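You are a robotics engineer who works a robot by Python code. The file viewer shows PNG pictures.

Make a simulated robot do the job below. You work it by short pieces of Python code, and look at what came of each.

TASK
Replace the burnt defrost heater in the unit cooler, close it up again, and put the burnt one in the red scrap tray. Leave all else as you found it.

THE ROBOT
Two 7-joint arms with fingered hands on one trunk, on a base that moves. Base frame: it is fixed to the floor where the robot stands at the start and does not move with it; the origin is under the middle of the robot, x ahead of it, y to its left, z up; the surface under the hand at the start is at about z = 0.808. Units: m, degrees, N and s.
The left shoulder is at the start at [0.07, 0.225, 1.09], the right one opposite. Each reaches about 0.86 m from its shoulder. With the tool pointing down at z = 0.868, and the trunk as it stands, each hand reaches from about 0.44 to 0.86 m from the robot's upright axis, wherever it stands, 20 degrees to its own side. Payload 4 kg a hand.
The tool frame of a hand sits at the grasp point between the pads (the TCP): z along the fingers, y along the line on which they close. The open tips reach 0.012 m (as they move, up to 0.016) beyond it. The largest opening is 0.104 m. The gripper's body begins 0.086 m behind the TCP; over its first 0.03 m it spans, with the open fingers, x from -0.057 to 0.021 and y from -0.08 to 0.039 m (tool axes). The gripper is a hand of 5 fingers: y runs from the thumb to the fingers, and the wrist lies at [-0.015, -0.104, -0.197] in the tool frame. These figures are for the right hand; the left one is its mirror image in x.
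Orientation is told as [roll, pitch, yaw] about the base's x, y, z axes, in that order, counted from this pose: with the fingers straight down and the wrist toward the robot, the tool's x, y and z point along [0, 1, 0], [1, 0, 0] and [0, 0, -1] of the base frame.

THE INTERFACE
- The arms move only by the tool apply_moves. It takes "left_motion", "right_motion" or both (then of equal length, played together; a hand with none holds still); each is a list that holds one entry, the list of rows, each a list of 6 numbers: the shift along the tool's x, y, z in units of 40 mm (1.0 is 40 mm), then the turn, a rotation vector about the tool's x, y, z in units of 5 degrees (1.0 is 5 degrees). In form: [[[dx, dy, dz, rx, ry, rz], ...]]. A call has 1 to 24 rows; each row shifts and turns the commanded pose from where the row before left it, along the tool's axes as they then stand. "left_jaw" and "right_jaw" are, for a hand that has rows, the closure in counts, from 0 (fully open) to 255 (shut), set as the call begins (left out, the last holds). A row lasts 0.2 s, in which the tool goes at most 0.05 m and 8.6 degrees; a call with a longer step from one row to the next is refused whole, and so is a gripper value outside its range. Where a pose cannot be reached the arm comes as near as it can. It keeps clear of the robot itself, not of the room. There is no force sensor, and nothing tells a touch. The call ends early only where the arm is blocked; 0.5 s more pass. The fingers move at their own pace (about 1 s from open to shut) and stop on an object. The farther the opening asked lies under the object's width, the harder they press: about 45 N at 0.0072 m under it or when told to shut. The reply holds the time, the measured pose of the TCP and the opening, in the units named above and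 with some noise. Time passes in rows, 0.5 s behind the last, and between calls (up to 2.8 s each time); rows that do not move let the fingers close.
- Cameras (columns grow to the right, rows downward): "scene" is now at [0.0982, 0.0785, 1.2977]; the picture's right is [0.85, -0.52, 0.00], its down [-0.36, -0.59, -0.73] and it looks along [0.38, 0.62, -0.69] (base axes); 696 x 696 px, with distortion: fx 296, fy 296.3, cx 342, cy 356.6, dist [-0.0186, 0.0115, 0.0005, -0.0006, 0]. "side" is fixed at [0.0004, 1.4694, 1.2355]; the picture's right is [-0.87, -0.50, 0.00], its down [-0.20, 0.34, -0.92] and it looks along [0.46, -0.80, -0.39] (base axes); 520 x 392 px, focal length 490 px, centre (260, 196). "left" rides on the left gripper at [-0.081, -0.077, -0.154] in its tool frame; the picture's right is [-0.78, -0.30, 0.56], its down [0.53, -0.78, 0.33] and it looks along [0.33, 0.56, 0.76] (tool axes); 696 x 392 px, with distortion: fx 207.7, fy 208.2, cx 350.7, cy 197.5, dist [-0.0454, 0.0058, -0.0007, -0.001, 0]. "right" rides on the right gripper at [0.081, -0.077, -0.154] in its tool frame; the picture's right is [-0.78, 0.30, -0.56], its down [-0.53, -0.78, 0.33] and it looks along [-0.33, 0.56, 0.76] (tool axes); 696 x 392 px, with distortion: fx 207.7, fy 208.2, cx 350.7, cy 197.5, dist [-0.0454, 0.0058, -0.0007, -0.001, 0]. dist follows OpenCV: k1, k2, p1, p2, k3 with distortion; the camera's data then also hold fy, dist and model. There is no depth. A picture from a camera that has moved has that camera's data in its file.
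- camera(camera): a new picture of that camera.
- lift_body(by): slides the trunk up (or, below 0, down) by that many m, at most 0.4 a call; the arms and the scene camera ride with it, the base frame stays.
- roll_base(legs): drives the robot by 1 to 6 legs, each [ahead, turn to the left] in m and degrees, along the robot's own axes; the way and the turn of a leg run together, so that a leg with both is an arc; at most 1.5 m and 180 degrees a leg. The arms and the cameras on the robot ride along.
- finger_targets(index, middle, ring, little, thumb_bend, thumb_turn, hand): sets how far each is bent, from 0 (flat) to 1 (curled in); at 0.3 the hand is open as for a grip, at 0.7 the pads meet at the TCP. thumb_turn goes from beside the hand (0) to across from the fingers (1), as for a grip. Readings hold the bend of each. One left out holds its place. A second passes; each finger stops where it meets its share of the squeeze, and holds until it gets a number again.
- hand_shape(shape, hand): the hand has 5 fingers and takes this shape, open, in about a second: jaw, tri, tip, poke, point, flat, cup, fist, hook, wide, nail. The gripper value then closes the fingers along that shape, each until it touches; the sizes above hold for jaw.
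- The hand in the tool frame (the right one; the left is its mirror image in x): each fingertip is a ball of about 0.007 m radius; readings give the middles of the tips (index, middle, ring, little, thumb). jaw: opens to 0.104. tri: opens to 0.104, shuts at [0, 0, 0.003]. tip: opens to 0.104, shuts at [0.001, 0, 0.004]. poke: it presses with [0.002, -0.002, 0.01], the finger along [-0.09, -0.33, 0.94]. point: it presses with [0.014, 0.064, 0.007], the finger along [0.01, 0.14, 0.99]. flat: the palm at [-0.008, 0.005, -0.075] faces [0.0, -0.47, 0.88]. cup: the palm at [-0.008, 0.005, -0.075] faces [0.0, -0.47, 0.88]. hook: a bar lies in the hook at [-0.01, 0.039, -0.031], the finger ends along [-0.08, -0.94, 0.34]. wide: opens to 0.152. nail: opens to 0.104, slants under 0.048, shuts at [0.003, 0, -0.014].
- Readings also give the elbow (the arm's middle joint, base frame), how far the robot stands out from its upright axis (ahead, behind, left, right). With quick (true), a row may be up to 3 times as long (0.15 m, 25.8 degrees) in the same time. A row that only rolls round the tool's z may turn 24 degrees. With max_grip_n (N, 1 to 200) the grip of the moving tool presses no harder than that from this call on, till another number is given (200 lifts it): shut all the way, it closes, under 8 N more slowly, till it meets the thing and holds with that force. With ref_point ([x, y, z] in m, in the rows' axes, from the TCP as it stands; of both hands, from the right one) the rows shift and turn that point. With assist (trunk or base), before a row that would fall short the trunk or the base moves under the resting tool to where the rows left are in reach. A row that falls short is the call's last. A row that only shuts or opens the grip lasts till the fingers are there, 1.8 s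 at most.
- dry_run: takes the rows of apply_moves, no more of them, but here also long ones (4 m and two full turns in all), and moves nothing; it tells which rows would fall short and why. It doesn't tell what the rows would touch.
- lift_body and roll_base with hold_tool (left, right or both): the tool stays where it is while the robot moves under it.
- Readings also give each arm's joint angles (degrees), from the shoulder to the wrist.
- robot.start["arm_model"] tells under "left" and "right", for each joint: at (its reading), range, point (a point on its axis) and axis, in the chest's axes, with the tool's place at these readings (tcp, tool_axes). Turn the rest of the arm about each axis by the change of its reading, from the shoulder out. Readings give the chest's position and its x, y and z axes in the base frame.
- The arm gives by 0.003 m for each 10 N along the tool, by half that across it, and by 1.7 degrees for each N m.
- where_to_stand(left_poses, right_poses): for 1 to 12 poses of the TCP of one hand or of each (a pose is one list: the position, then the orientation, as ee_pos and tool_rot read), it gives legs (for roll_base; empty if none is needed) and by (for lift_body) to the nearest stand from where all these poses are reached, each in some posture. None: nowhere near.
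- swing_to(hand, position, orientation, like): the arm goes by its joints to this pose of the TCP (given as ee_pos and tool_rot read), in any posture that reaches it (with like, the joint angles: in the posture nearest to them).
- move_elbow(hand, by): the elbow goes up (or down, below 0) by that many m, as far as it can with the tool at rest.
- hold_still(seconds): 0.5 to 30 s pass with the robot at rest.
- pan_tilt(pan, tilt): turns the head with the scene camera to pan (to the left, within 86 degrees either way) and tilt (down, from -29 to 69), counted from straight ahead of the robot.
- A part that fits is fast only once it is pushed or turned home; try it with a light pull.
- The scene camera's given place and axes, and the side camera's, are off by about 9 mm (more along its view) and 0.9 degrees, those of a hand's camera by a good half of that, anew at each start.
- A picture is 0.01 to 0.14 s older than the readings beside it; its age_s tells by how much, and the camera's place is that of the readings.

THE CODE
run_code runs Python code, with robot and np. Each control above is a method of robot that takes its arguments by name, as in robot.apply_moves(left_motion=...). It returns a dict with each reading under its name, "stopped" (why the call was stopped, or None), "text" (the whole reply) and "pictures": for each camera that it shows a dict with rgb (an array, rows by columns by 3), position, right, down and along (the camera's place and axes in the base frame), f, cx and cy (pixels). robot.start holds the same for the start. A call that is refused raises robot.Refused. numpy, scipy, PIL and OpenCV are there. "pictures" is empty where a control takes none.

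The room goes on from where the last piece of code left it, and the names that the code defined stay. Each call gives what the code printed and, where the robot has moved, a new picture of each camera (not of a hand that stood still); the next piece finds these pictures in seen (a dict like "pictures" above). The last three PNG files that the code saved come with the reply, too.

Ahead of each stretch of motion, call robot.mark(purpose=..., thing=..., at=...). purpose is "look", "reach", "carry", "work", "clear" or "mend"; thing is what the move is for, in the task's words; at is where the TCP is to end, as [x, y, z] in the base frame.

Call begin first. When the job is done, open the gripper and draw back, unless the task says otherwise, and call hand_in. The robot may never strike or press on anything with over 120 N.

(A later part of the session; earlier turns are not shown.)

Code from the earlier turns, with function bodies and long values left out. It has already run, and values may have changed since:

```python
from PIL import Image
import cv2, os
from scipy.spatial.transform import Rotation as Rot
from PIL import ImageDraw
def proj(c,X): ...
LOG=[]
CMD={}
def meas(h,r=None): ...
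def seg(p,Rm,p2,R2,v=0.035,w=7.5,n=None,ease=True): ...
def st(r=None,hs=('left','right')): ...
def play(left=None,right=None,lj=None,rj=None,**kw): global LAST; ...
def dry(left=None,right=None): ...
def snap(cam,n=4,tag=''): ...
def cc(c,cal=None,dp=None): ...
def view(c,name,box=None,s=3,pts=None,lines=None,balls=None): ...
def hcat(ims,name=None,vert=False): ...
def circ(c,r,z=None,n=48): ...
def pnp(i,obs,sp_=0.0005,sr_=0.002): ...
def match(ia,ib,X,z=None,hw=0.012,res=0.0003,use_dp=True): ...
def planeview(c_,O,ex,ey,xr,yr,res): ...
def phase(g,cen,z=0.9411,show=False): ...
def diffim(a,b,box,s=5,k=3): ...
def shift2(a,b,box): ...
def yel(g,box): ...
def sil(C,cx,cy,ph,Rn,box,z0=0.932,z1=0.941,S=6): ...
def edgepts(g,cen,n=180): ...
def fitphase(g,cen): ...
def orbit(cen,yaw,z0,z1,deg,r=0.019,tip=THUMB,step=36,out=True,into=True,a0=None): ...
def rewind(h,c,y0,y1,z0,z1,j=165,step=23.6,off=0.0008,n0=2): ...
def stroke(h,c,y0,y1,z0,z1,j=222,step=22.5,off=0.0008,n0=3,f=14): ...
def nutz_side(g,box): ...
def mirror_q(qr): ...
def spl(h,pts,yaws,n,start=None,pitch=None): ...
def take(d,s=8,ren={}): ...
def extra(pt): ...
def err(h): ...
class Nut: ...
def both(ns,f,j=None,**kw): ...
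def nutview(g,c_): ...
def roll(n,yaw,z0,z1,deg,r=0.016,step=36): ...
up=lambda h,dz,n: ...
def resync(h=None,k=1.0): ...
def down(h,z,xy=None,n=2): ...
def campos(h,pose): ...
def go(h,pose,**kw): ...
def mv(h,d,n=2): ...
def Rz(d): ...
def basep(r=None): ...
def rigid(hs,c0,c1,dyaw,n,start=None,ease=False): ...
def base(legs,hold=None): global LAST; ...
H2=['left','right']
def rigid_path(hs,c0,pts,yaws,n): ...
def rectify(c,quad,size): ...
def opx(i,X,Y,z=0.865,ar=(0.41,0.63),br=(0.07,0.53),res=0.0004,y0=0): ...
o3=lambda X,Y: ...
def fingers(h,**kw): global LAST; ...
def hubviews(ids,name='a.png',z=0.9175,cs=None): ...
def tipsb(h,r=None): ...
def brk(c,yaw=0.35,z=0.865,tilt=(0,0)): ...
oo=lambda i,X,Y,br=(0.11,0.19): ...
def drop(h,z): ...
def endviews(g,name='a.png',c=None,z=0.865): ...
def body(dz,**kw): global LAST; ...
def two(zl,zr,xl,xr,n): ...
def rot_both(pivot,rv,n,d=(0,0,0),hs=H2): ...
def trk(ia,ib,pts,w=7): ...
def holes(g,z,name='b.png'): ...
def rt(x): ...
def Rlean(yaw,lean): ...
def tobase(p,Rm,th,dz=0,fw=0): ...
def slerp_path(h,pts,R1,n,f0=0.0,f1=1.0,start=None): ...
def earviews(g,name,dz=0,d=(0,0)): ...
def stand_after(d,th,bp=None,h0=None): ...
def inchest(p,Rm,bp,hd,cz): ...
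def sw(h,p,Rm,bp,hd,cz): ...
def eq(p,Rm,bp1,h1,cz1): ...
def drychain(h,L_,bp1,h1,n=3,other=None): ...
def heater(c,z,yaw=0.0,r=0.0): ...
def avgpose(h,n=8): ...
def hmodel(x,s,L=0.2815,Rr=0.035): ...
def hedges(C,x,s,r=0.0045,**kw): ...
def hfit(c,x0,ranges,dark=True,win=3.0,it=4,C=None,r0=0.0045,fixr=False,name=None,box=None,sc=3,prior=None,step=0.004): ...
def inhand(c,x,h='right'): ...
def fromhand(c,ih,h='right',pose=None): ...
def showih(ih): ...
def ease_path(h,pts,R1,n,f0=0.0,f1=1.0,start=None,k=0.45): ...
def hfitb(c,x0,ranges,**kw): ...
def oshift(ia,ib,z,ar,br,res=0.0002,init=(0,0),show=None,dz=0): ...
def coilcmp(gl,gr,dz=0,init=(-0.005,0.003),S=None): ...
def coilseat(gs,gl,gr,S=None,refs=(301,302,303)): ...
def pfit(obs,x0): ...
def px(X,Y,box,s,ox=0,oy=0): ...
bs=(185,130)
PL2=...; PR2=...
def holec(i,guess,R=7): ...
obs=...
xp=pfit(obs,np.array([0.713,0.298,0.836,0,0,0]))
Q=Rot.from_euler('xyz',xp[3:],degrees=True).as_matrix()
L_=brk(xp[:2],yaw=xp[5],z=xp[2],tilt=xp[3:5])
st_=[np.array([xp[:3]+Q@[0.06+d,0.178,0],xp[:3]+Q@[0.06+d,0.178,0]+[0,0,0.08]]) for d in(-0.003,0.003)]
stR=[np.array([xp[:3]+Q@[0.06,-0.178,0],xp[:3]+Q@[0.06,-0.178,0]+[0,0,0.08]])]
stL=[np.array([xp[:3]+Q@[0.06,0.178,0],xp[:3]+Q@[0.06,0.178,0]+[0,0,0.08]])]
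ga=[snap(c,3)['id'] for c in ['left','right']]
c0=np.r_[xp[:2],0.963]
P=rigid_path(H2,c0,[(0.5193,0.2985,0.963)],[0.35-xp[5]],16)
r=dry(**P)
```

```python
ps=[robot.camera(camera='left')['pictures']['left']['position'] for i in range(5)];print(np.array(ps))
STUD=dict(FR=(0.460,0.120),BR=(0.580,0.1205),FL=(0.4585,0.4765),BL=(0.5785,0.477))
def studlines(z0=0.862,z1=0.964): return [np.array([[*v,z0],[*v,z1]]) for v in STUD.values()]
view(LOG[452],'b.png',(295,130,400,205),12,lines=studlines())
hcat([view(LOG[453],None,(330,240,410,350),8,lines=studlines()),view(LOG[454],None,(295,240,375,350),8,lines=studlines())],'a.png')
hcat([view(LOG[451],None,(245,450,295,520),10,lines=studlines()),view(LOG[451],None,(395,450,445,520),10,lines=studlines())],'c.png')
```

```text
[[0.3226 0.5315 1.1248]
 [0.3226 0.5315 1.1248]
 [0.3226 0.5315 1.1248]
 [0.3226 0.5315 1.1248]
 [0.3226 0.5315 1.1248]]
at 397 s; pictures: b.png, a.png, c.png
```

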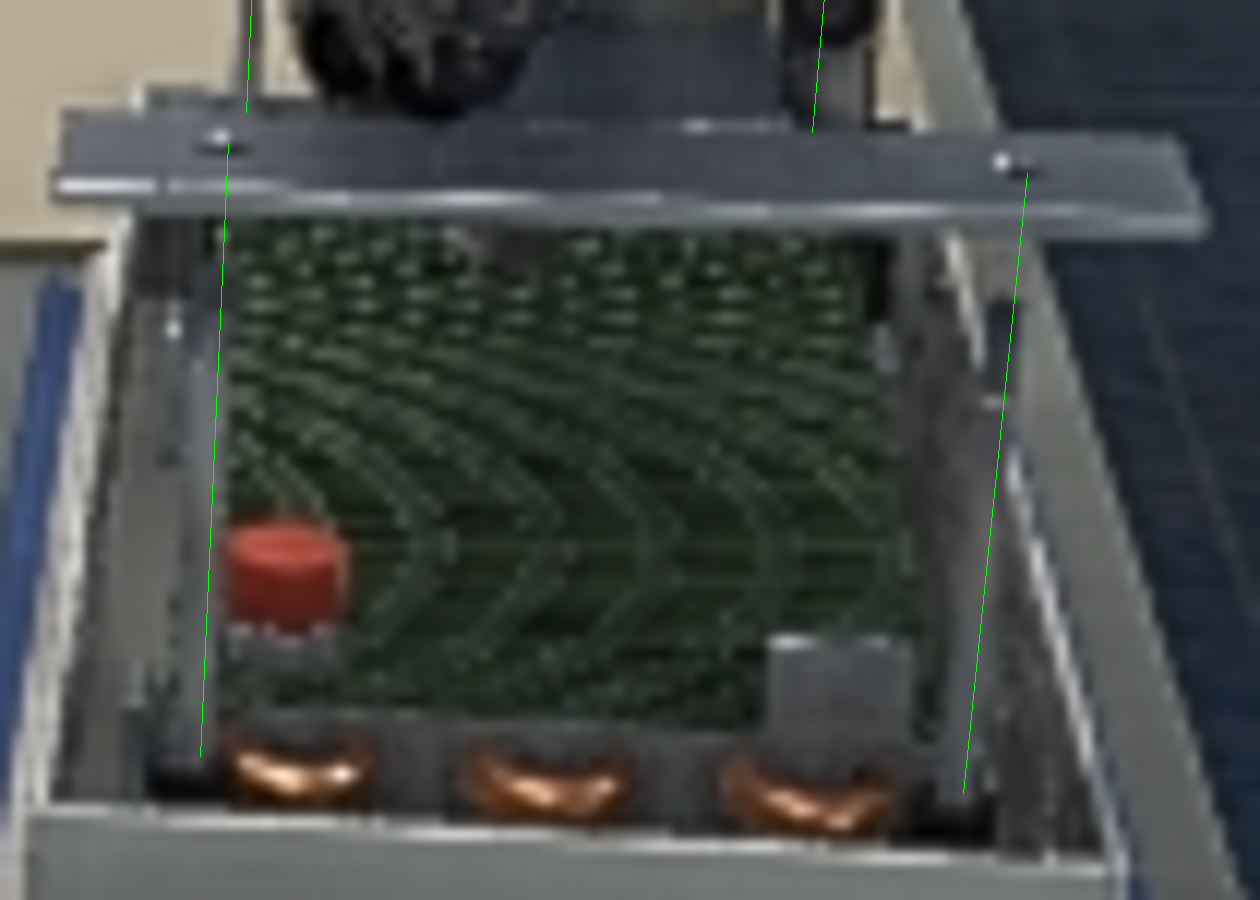

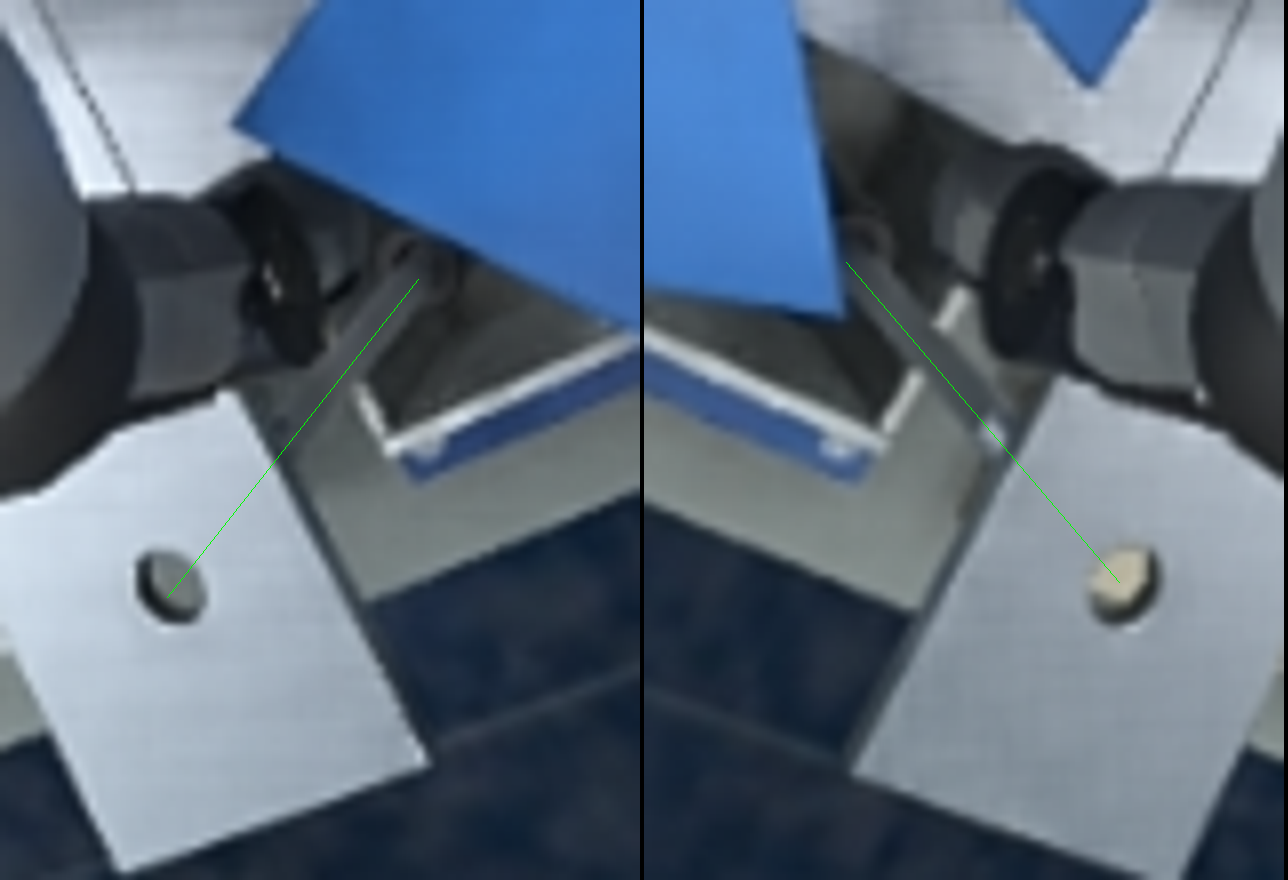

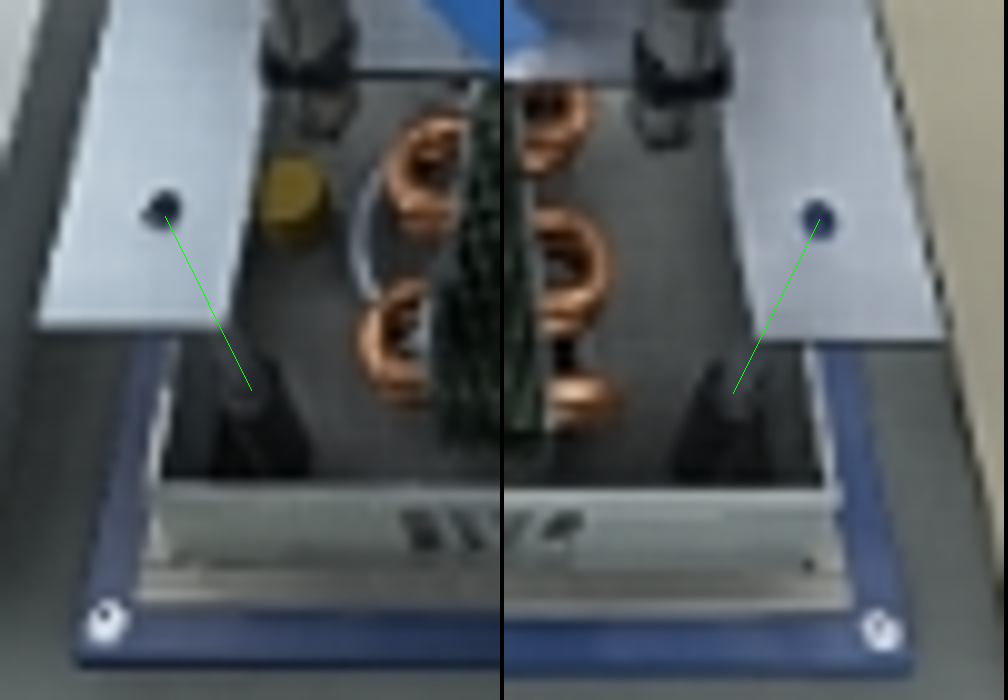

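```python
def studrect(i,k,z0=0.87,z1=0.985,w=0.012,res=0.0001,zres=0.0002,gain=1.0):
    c=LOG[i];C=cc(c);s=np.array([*STUD[k],0]);d=s-C['position'];d[2]=0;d/=np.linalg.norm(d);n=np.array([d[1],-d[0],0])
    if n[0]<0 and abs(n[0])>0.5: n=-n
    t=np.arange(-w,w,res);z=np.arange(z1,z0,-zres);Z,T=np.meshgrid(z,t,indexing='ij')
    X=s+T[...,None]*n;X[...,2]=Z;uv=proj(C,X.reshape(-1,3)).reshape(*Z.shape,2).astype('f4')
    im=cv2.remap(np.clip(255*(c['rgb']/255.)**(1/gain),0,255).astype('u1'),uv[...,0],uv[...,1],cv2.INTER_CUBIC);im=Image.fromarray(im);dr=ImageDraw.Draw(im,'RGBA')
    for tt in np.arange(-0.01,0.0101,0.002): x=(tt+w)/res;dr.line([x,0,x,im.height],fill=(255,0,0,120) if abs(tt)<1e-6 else (255,255,0,50))
    for zz in np.arange(np.ceil(z0*100)/100,z1,0.01): y=(z1-zz)/zres;dr.line([0,y,8,y],fill=(255,0,255));dr.text((10,y-5),'%.2f'%zz,fill=(255,0,255))
    dr.text((60,2),'%s %s n=%.2f,%.2f'%(c['cam'],k,n[0],n[1]),fill=(0,255,0))
    return im
hcat([studrect(453,'FL',gain=1.6),studrect(454,'FR',gain=1.6),studrect(452,'FL',gain=1.4),studrect(452,'BL',gain=1.4),studrect(451,'FL',z0=0.85,gain=2),studrect(451,'FR',z0=0.85,gain=2)],'a.png')
```

```text
at 397 s; pictures: a.png
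```

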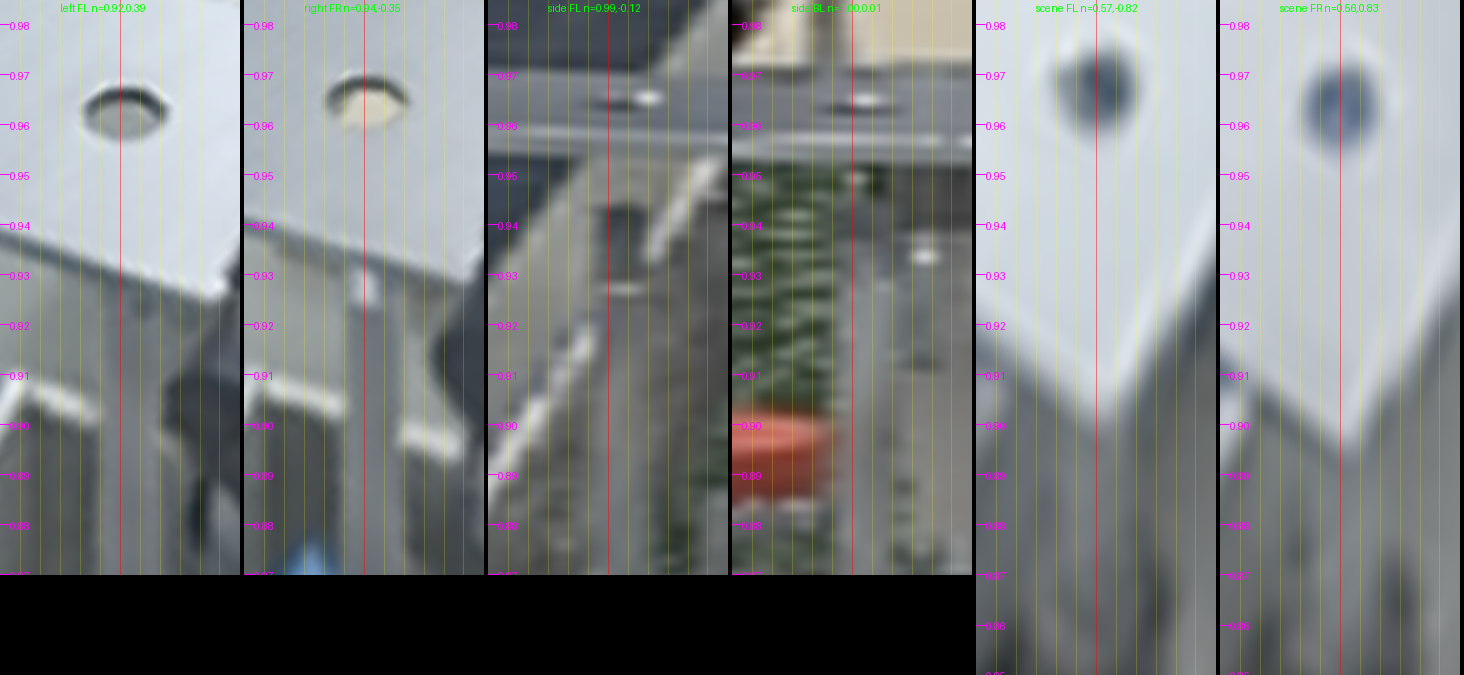

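```python
play(left=mv('left',(0.0001,0.0007,0),1),right=mv('right',(0.0007,0.0007,0),1))
body(-0.027);st()
g=[snap(c,5)['id'] for c in ['scene','side','left','right']];print(g)
print(rt(trk(453,g[2],PL2)),rt(trk(454,g[3],PR2)))
view(LOG[g[1]],'b.png',(280,70,420,210),7)
hcat([studrect(g[2],'FL',gain=1.3,z1=0.96),studrect(g[3],'FR',gain=1.3,z1=0.96),holes(g,0.937,None)],'a.png')
```

```text
left p [0.5152 0.4473 0.9257] rpy [-0.1 22.6  0.6] err mm [ 0.8 -0.7  0.7] deg [-0.2  0.1  0.5] gap 0.0367 q [67.7, 40.9, -99.9, 103.7, 52.1, -66.4, 73.9]
right p [0.5143 0.1496 0.9261] rpy [ 0.3 22.3  0.8] err mm [ 0.8 -1.4  1. ] deg [ 0.2 -0.2  0.6] gap 0.0383 q [85.0, 36.0, -123.5, 104.3, -122.8, 52.9, -95.7]
t 398.2 stopped None chest [0.0599 0.2969 1.3607] base [-0.0647, 0.2948, 22.9]
[455, 456, 457, 458]
[[0.8, 1.5], [-0.0, -0.0], [-1.4, 1.6], [-0.2, 0.1], [-0.2, -0.0], [-0.1, 0.1]] [[-0.3, -0.2], [0.8, 4.3], [-0.1, 0.4], [0.0, 0.3], [-0.2, 0.1], [-0.2, -0.1]]
at 398 s; pictures: scene, right, left, side, b.png, a.png
```

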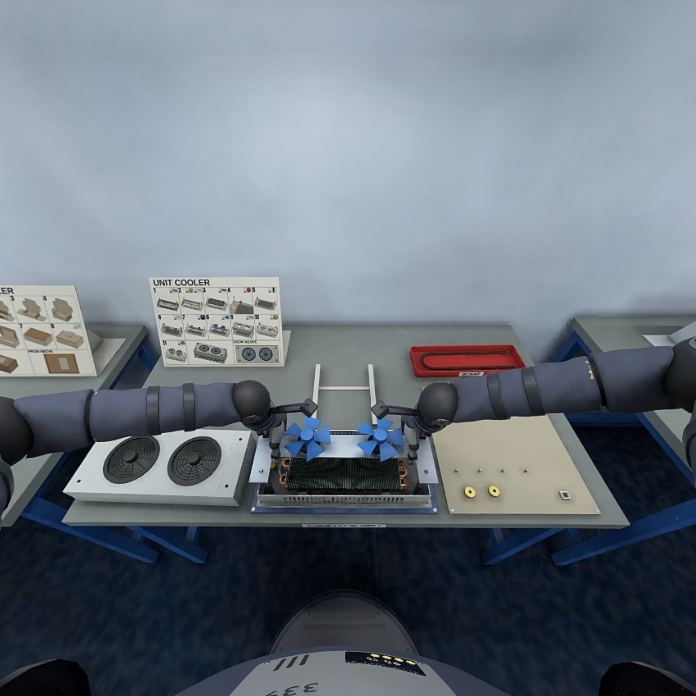

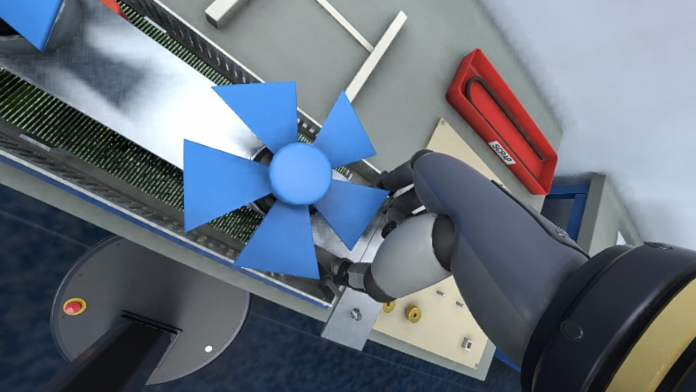

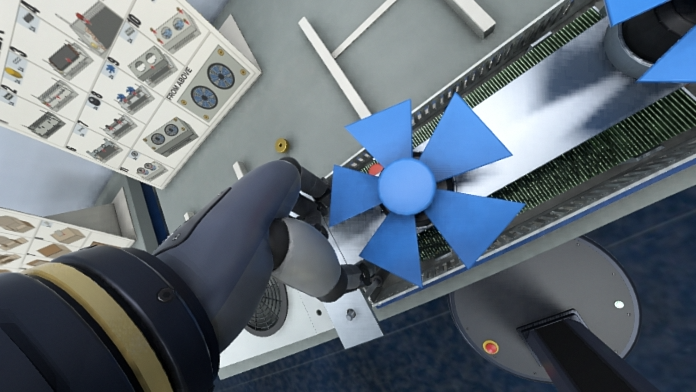

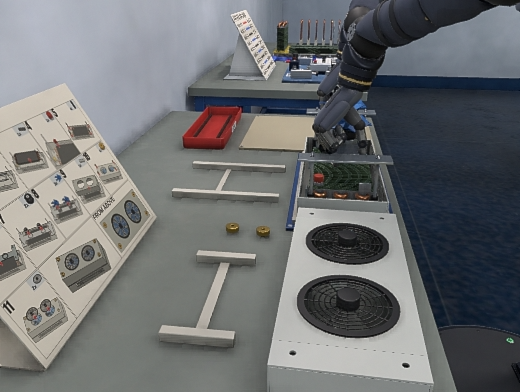

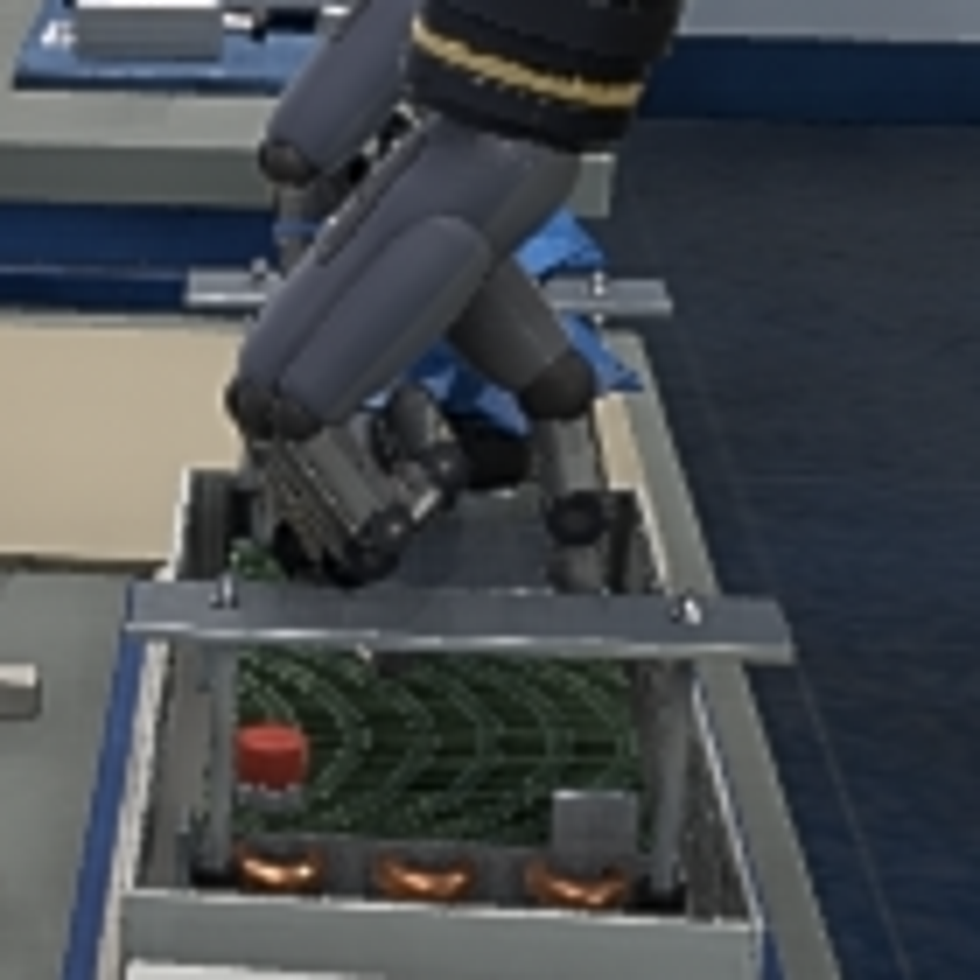

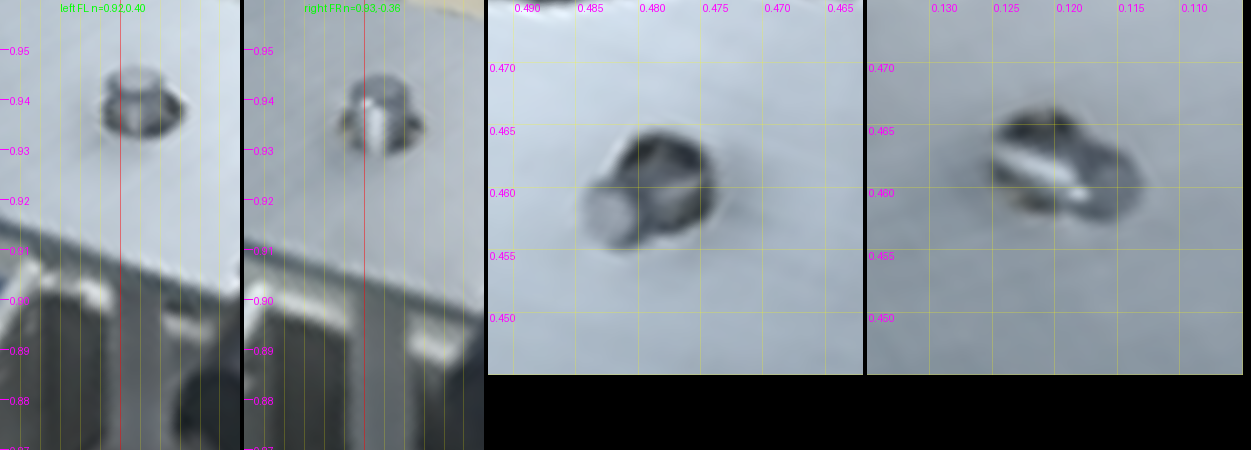

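```python
body(-0.020);st()
g=[snap(c,3)['id'] for c in ['left','right']]
a_,b_=np.array(trk(457,g[0],PL2)),np.array(trk(458,g[1],PR2));print(rt(a_),rt(b_))
if np.median(abs(a_))<1.2 and np.median(abs(b_))<1.2:
    P=rot_both((0.5193,0.2985,0.917),(0,-4.5,0),3,d=(-0.0003,0,-0.006))
    play(**P);st()
g=[snap(c,5)['id'] for c in ['scene','side','left','right']];print(g)
print(rt(trk(457,g[2],PL2)),rt(trk(458,g[3],PR2)))
view(LOG[g[1]],'b.png',(280,80,420,215),8,lines=[np.array([[STUD[k][0]+0.0013+d,STUD[k][1],0.945],[STUD[k][0]+0.0013+d,STUD[k][1],0.99]]) for k in('BL','BR') for d in(-0.003,0.003)])
hcat([studrect(g[2],'FL',gain=1.3,z1=0.96),studrect(g[3],'FR',gain=1.3,z1=0.96),holes(g,0.906,None)],'a.png')
```

```text
left p [0.5161 0.447  0.9066] rpy [ 0.  22.6  0.6] err mm [ 1.7 -0.9  1.6] deg [-0.1  0.1  0.5] gap 0.0367 q [68.1, 41.0, -100.0, 103.9, 52.4, -66.6, 73.9]
right p [0.5138 0.1501 0.9046] rpy [ 0.5 22.1  0.6] err mm [ 0.2 -0.8 -0.5] deg [ 0.4 -0.4  0.3] gap 0.0376 q [85.4, 35.9, -123.9, 104.5, -122.6, 52.9, -95.6]
t 399.2 stopped None chest [0.0591 0.2978 1.3377] base [-0.0647, 0.2948, 22.9]
[[-0.0, -0.9], [0.5, 0.4], [0.2, -1.3], [0.2, 1.1], [0.9, 1.0], [0.4, 0.5]] [[-0.4, 0.6], [43.0, 5.3], [-0.0, 0.9], [-0.3, 0.5], [-0.3, 0.4], [0.2, 0.7]]
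left p [0.5145 0.4463 0.9004] rpy [-0.  18.2  0.7] err mm [-0.5 -1.7  1.7] deg [-0.1  0.2  0.6] gap 0.0367 q [66.4, 41.8, -100.6, 106.2, 45.0, -65.6, 78.2]
right p [0.5168 0.1498 0.8979] rpy [ 0.4 17.8  0.6] err mm [ 2.6 -1.1 -0.8] deg [ 0.3 -0.2  0.4] gap 0.0375 q [83.6, 36.7, -124.0, 106.7, -131.8, 53.5, -89.3]
t 400.2 stopped None chest [0.0592 0.2967 1.3373] base [-0.0647, 0.2948, 22.9]
[461, 462, 463, 464]
[[-0.4, -1.0], [0.5, 0.4], [-0.1, -1.4], [-0.0, 0.9], [0.5, 1.1], [0.2, 0.6]] [[-0.3, 1.1], [52.6, 7.3], [0.1, 1.8], [-0.6, 1.1], [-0.3, -0.0], [-0.4, 1.0]]
at 400 s; pictures: scene, right, left, side, b.png, a.png
```

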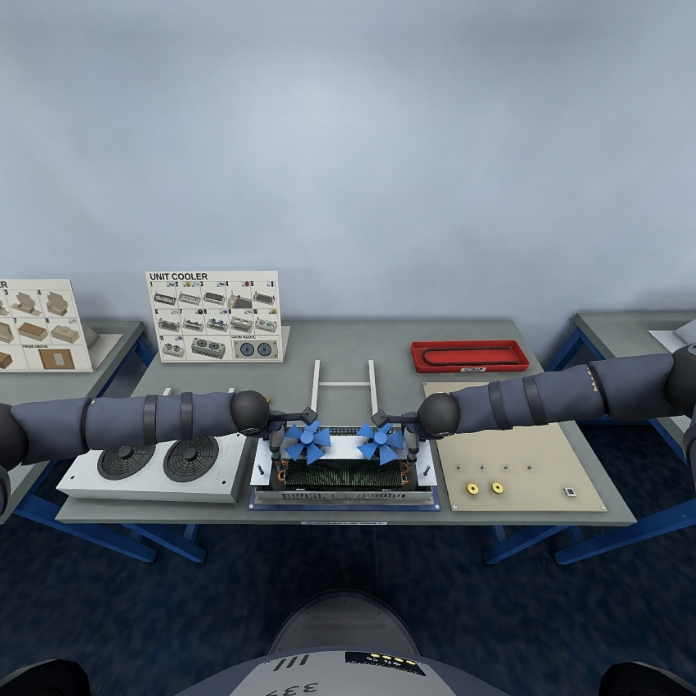

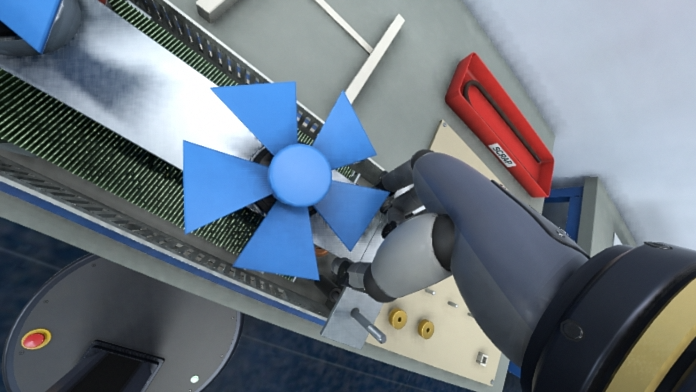

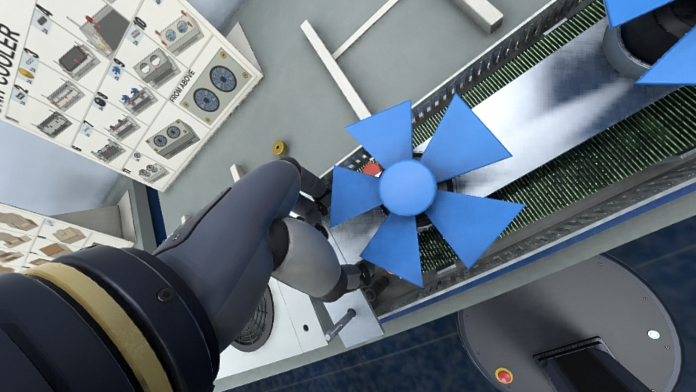

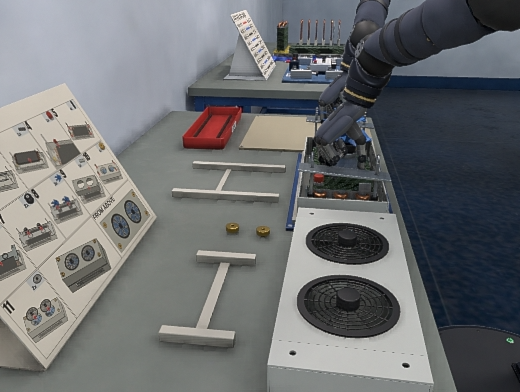

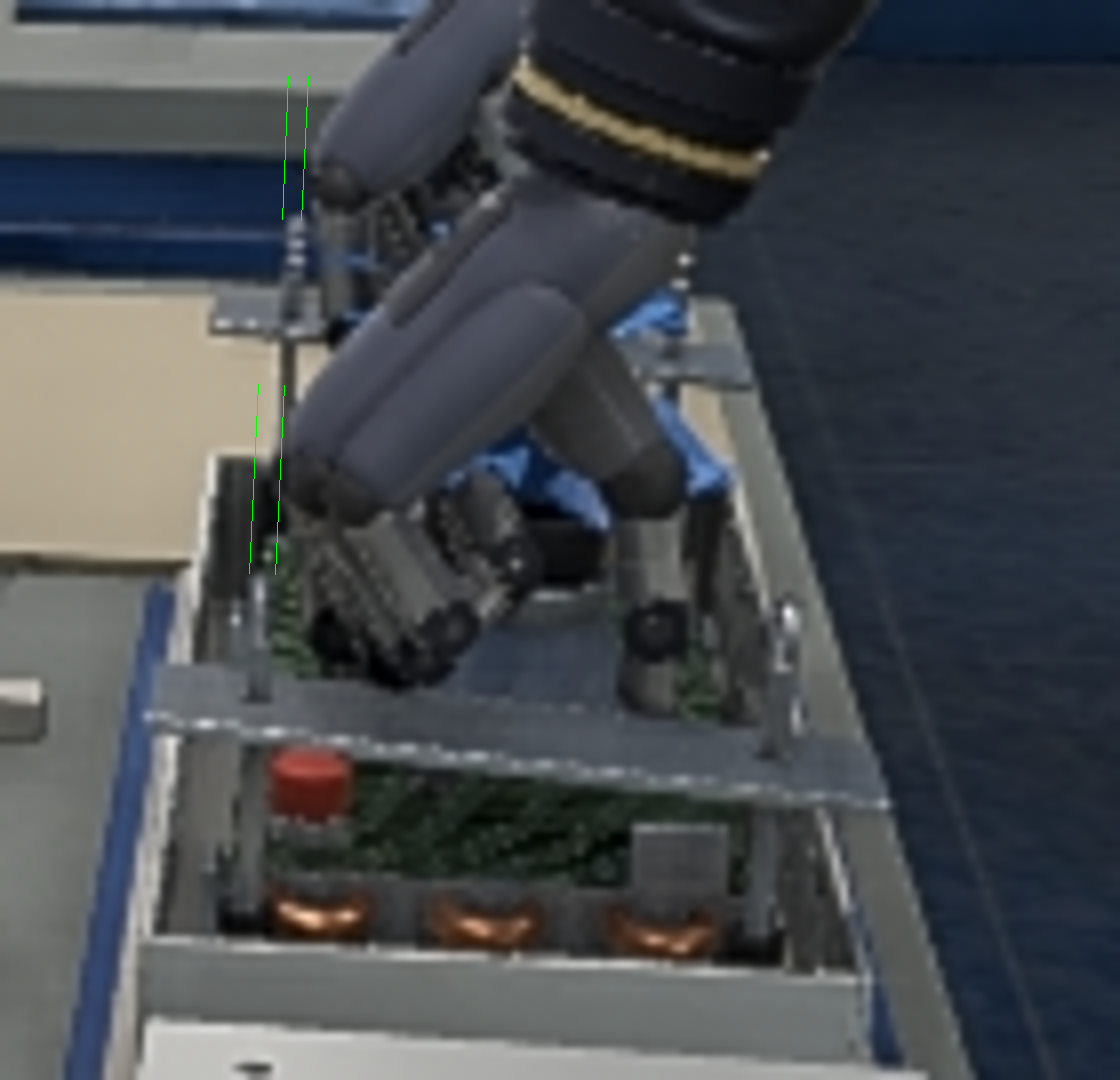

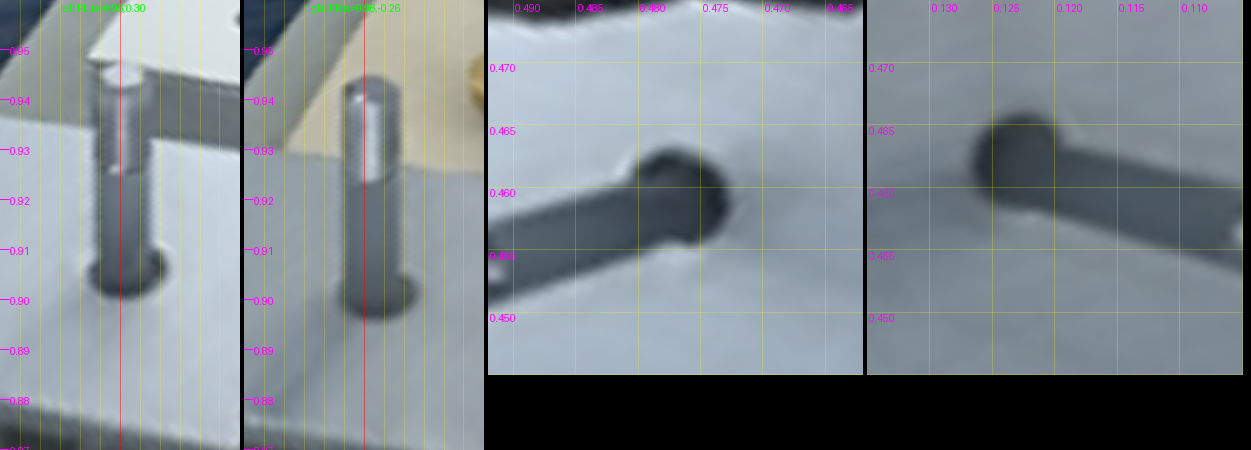

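```python
body(-0.024);st()
g=[snap(c,5)['id'] for c in ['scene','side','left','right']];print(g)
print(rt(trk(463,g[2],PL2)),rt(trk(464,g[3],PR2)))
print(tipsb('left')[[0,4]],tipsb('right')[[0,4]])
view(LOG[g[1]],'b.png',(280,90,420,215),8)
hcat([studrect(g[2],'FL',gain=1.3,z1=0.96,z0=0.86),studrect(g[3],'FR',gain=1.3,z1=0.96,z0=0.86)],'a.png')
```

```text
left p [0.5153 0.447  0.8764] rpy [-0.1 18.3  0.7] err mm [ 0.2 -1.   1.7] deg [-0.1  0.3  0.6] gap 0.0367 q [66.3, 41.8, -100.5, 106.1, 45.0, -65.5, 78.1]
right p [0.515  0.15   0.8737] rpy [ 0.5 17.9  0.7] err mm [ 0.7 -1.  -1. ] deg [ 0.4 -0.1  0.4] gap 0.0375 q [83.6, 36.7, -124.0, 106.7, -131.8, 53.4, -89.3]
t 400.9 stopped None chest [0.0607 0.2974 1.314 ] base [-0.0647, 0.2948, 22.9]
[465, 466, 467, 468]
[[0.3, 0.2], [0.0, 0.1], [0.2, 0.1], [-0.0, 0.3], [0.2, 0.1], [0.1, 0.1]] [[-0.7, -0.9], [-2.9, -0.9], [-0.5, -0.1], [-0.1, -0.0], [-0.3, 0.1], [0.0, -0.1]]
[[0.5351 0.4466 0.8667]
 [0.4874 0.4471 0.8828]] [[0.536  0.1512 0.8642]
 [0.4879 0.1511 0.8787]]
at 401 s; pictures: scene, right, left, side, b.png, a.png
```

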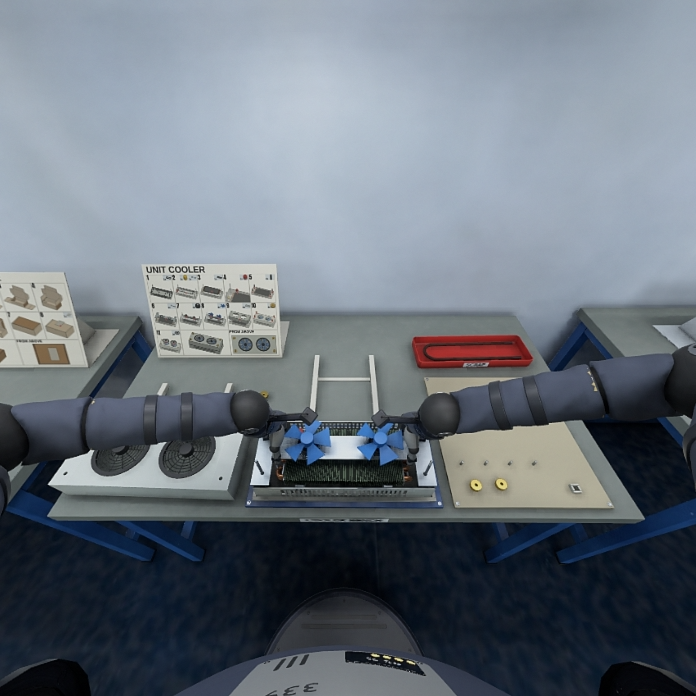

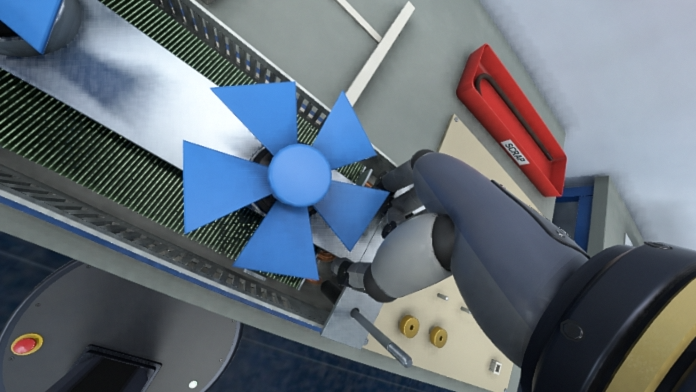

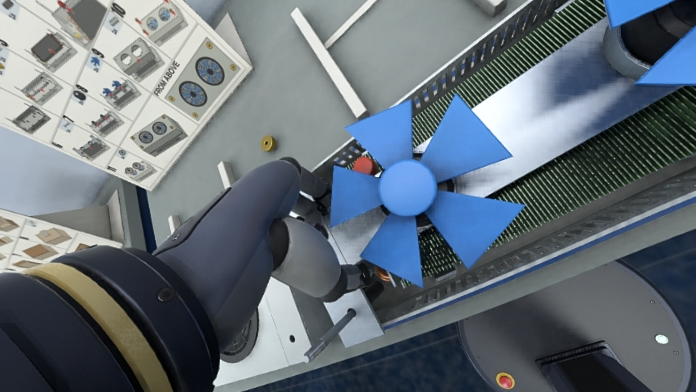

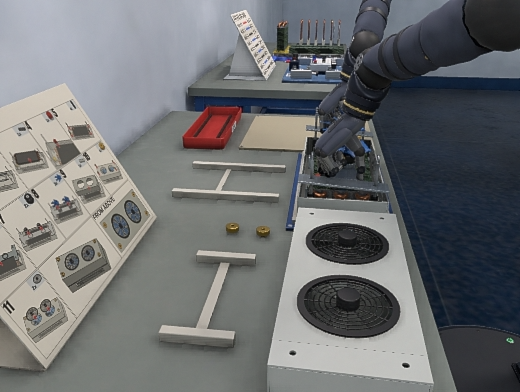

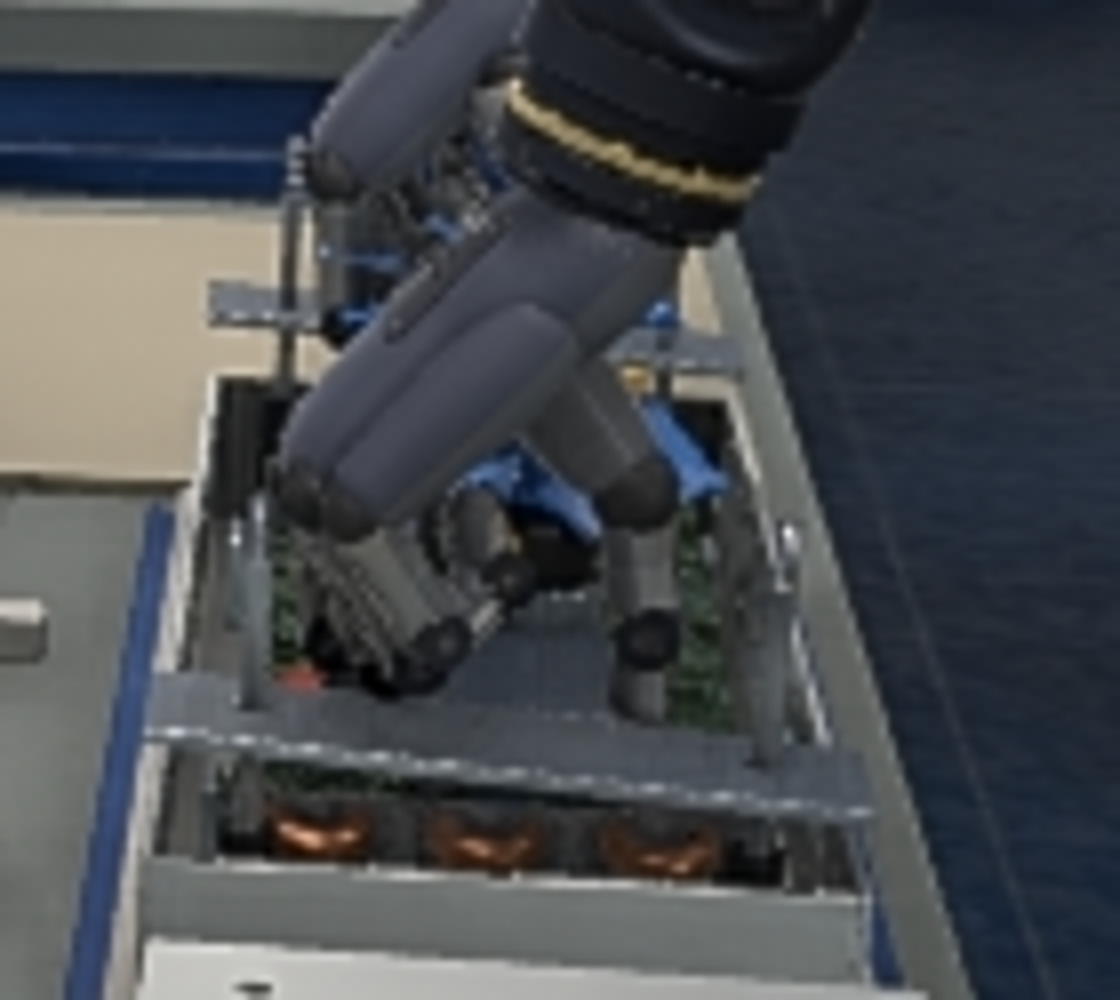

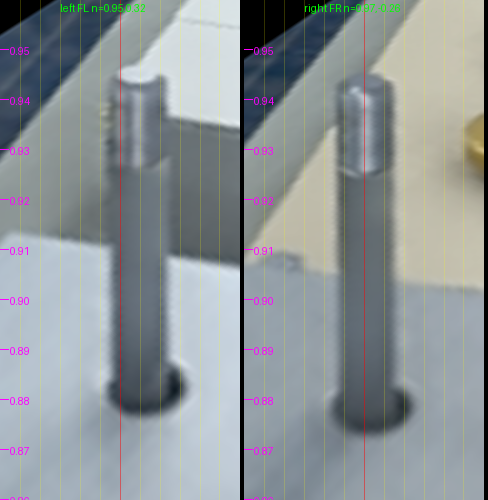

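```python
def pstep(dp,da,dzl,dzr,n):
    Q=Rot.from_rotvec([0,dp,0],degrees=True).as_matrix()
    return {h:seg(*CMD[h],CMD[h][0]+[da,0,dz],Q@CMD[h][1],n=n,ease=False) for h,dz in(('left',dzl),('right',dzr))}
play(**pstep(0,0,-0.0075,-0.006,2))
play(**pstep(-5,0.002,-0.002,-0.002,3),lj=159,rj=159);st()
g=[snap(c,4)['id'] for c in ['scene','side','left','right']];print(g)
print(tipsb('left')[[0,4]],tipsb('right')[[0,4]])
view(LOG[g[1]],'b.png',(280,90,420,215),8)
hcat([studrect(g[2],'FL',gain=1.3,z1=0.96,z0=0.85),studrect(g[3],'FR',gain=1.3,z1=0.96,z0=0.85)],'a.png')
```

```text
left p [0.5177 0.4474 0.8654] rpy [ 0.  13.5  0.5] err mm [ 0.7 -0.5  0.2] deg [-0.   0.5  0.4] gap 0.0401 q [63.7, 42.2, -101.0, 107.4, 36.4, -64.8, 82.4]
right p [0.516  0.1507 0.8649] rpy [ 0.3 12.6  0.6] err mm [-0.2 -0.3 -1.8] deg [ 0.3 -0.4  0.4] gap 0.0399 q [80.8, 37.2, -123.7, 108.2, -142.2, 55.2, -83.1]
t 402.9 stopped None chest [0.0585 0.2977 1.3149] base [-0.0647, 0.2948, 22.9]
[469, 470, 471, 472]
[[0.5385 0.4463 0.857 ]
 [0.4882 0.447  0.8698]] [[0.5379 0.152  0.8574]
 [0.486  0.1501 0.8694]]
at 403 s; pictures: scene, right, left, side, b.png, a.png
```

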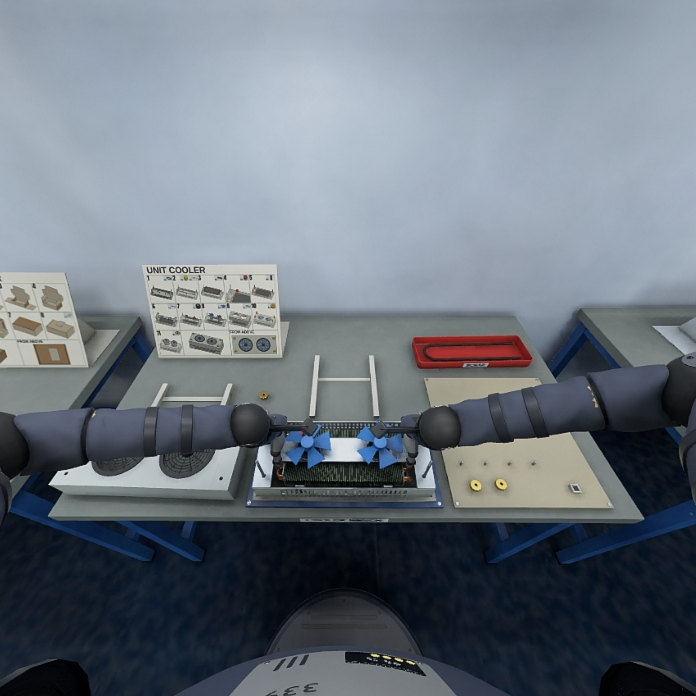

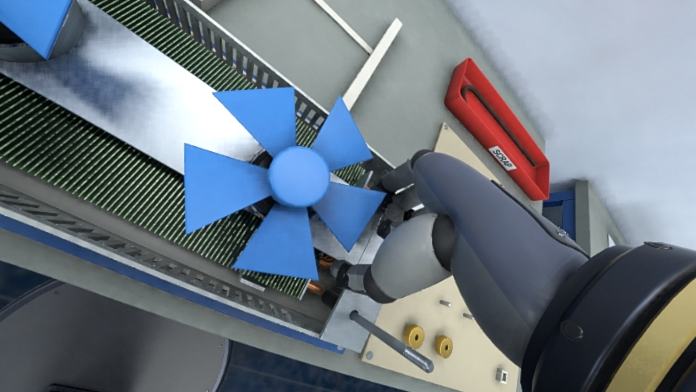

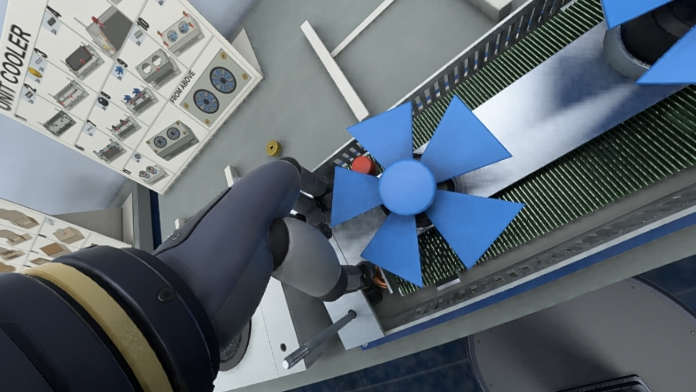

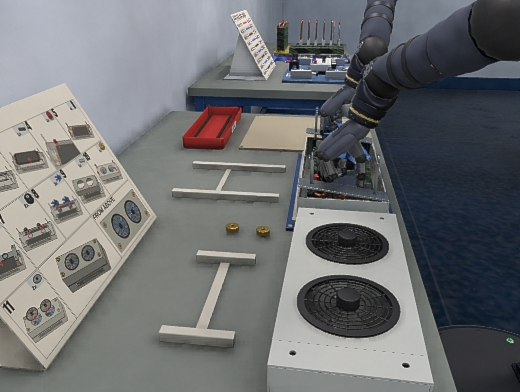

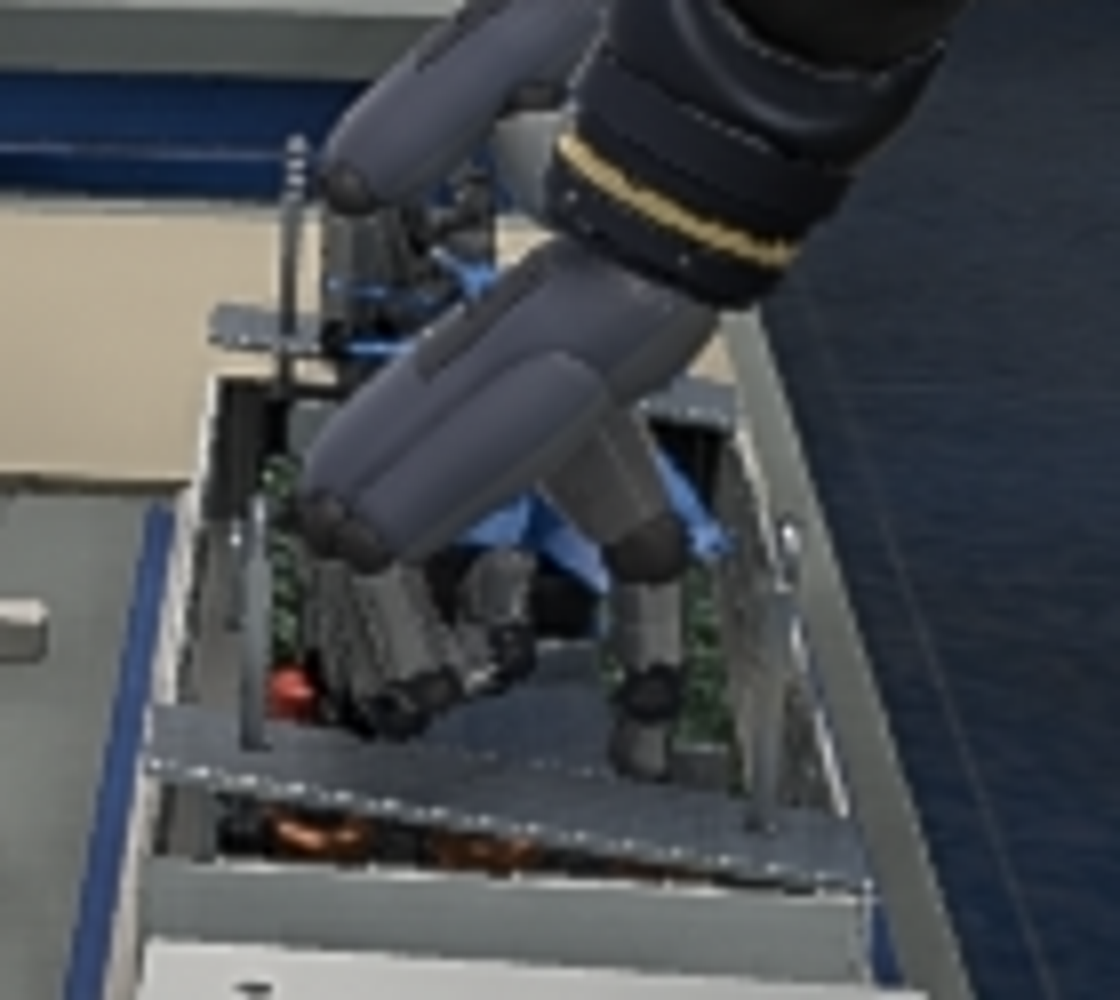

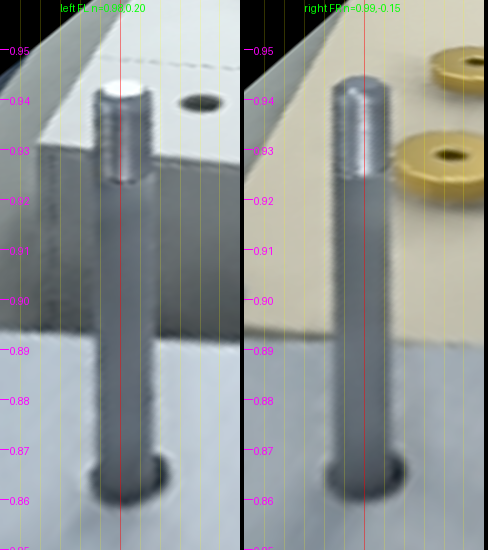

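```python
play(**pstep(-4,0.002,-0.0005,-0.0005,2),lj=145,rj=145)
play(**pstep(-4,0.001,0,0,2),lj=125,rj=125);st()
g=[snap(c,4)['id'] for c in ['scene','side','left','right']];print(g)
print(tipsb('left')[[0,4]],tipsb('right')[[0,4]])
hcat([view(LOG[i],None,(280,100,410,215),6) for i in (220,g[1])],'b.png')
```

```text
left p [0.5225 0.4485 0.8656] rpy [-0.1  5.   0.6] err mm [2.5 0.5 0.9] deg [-0.1 -0.   0.5] gap 0.0546 q [60.4, 43.4, -101.2, 110.7, 22.6, -65.7, 89.3]
right p [0.5194 0.1509 0.8647] rpy [0.5 4.7 0.5] err mm [ 0.1 -0.  -1.5] deg [ 0.5 -0.3  0.3] gap 0.05 q [77.3, 38.7, -123.1, 111.4, -156.3, 59.3, -75.3]
t 405.7 stopped None chest [0.0587 0.2962 1.3155] base [-0.0647, 0.2948, 22.9]
[473, 474, 475, 476]
[[0.5563 0.4484 0.8587]
 [0.4879 0.4482 0.8658]] [[0.551  0.1512 0.858 ]
 [0.4864 0.1506 0.8639]]
at 406 s; pictures: scene, right, left, side, b.png
```

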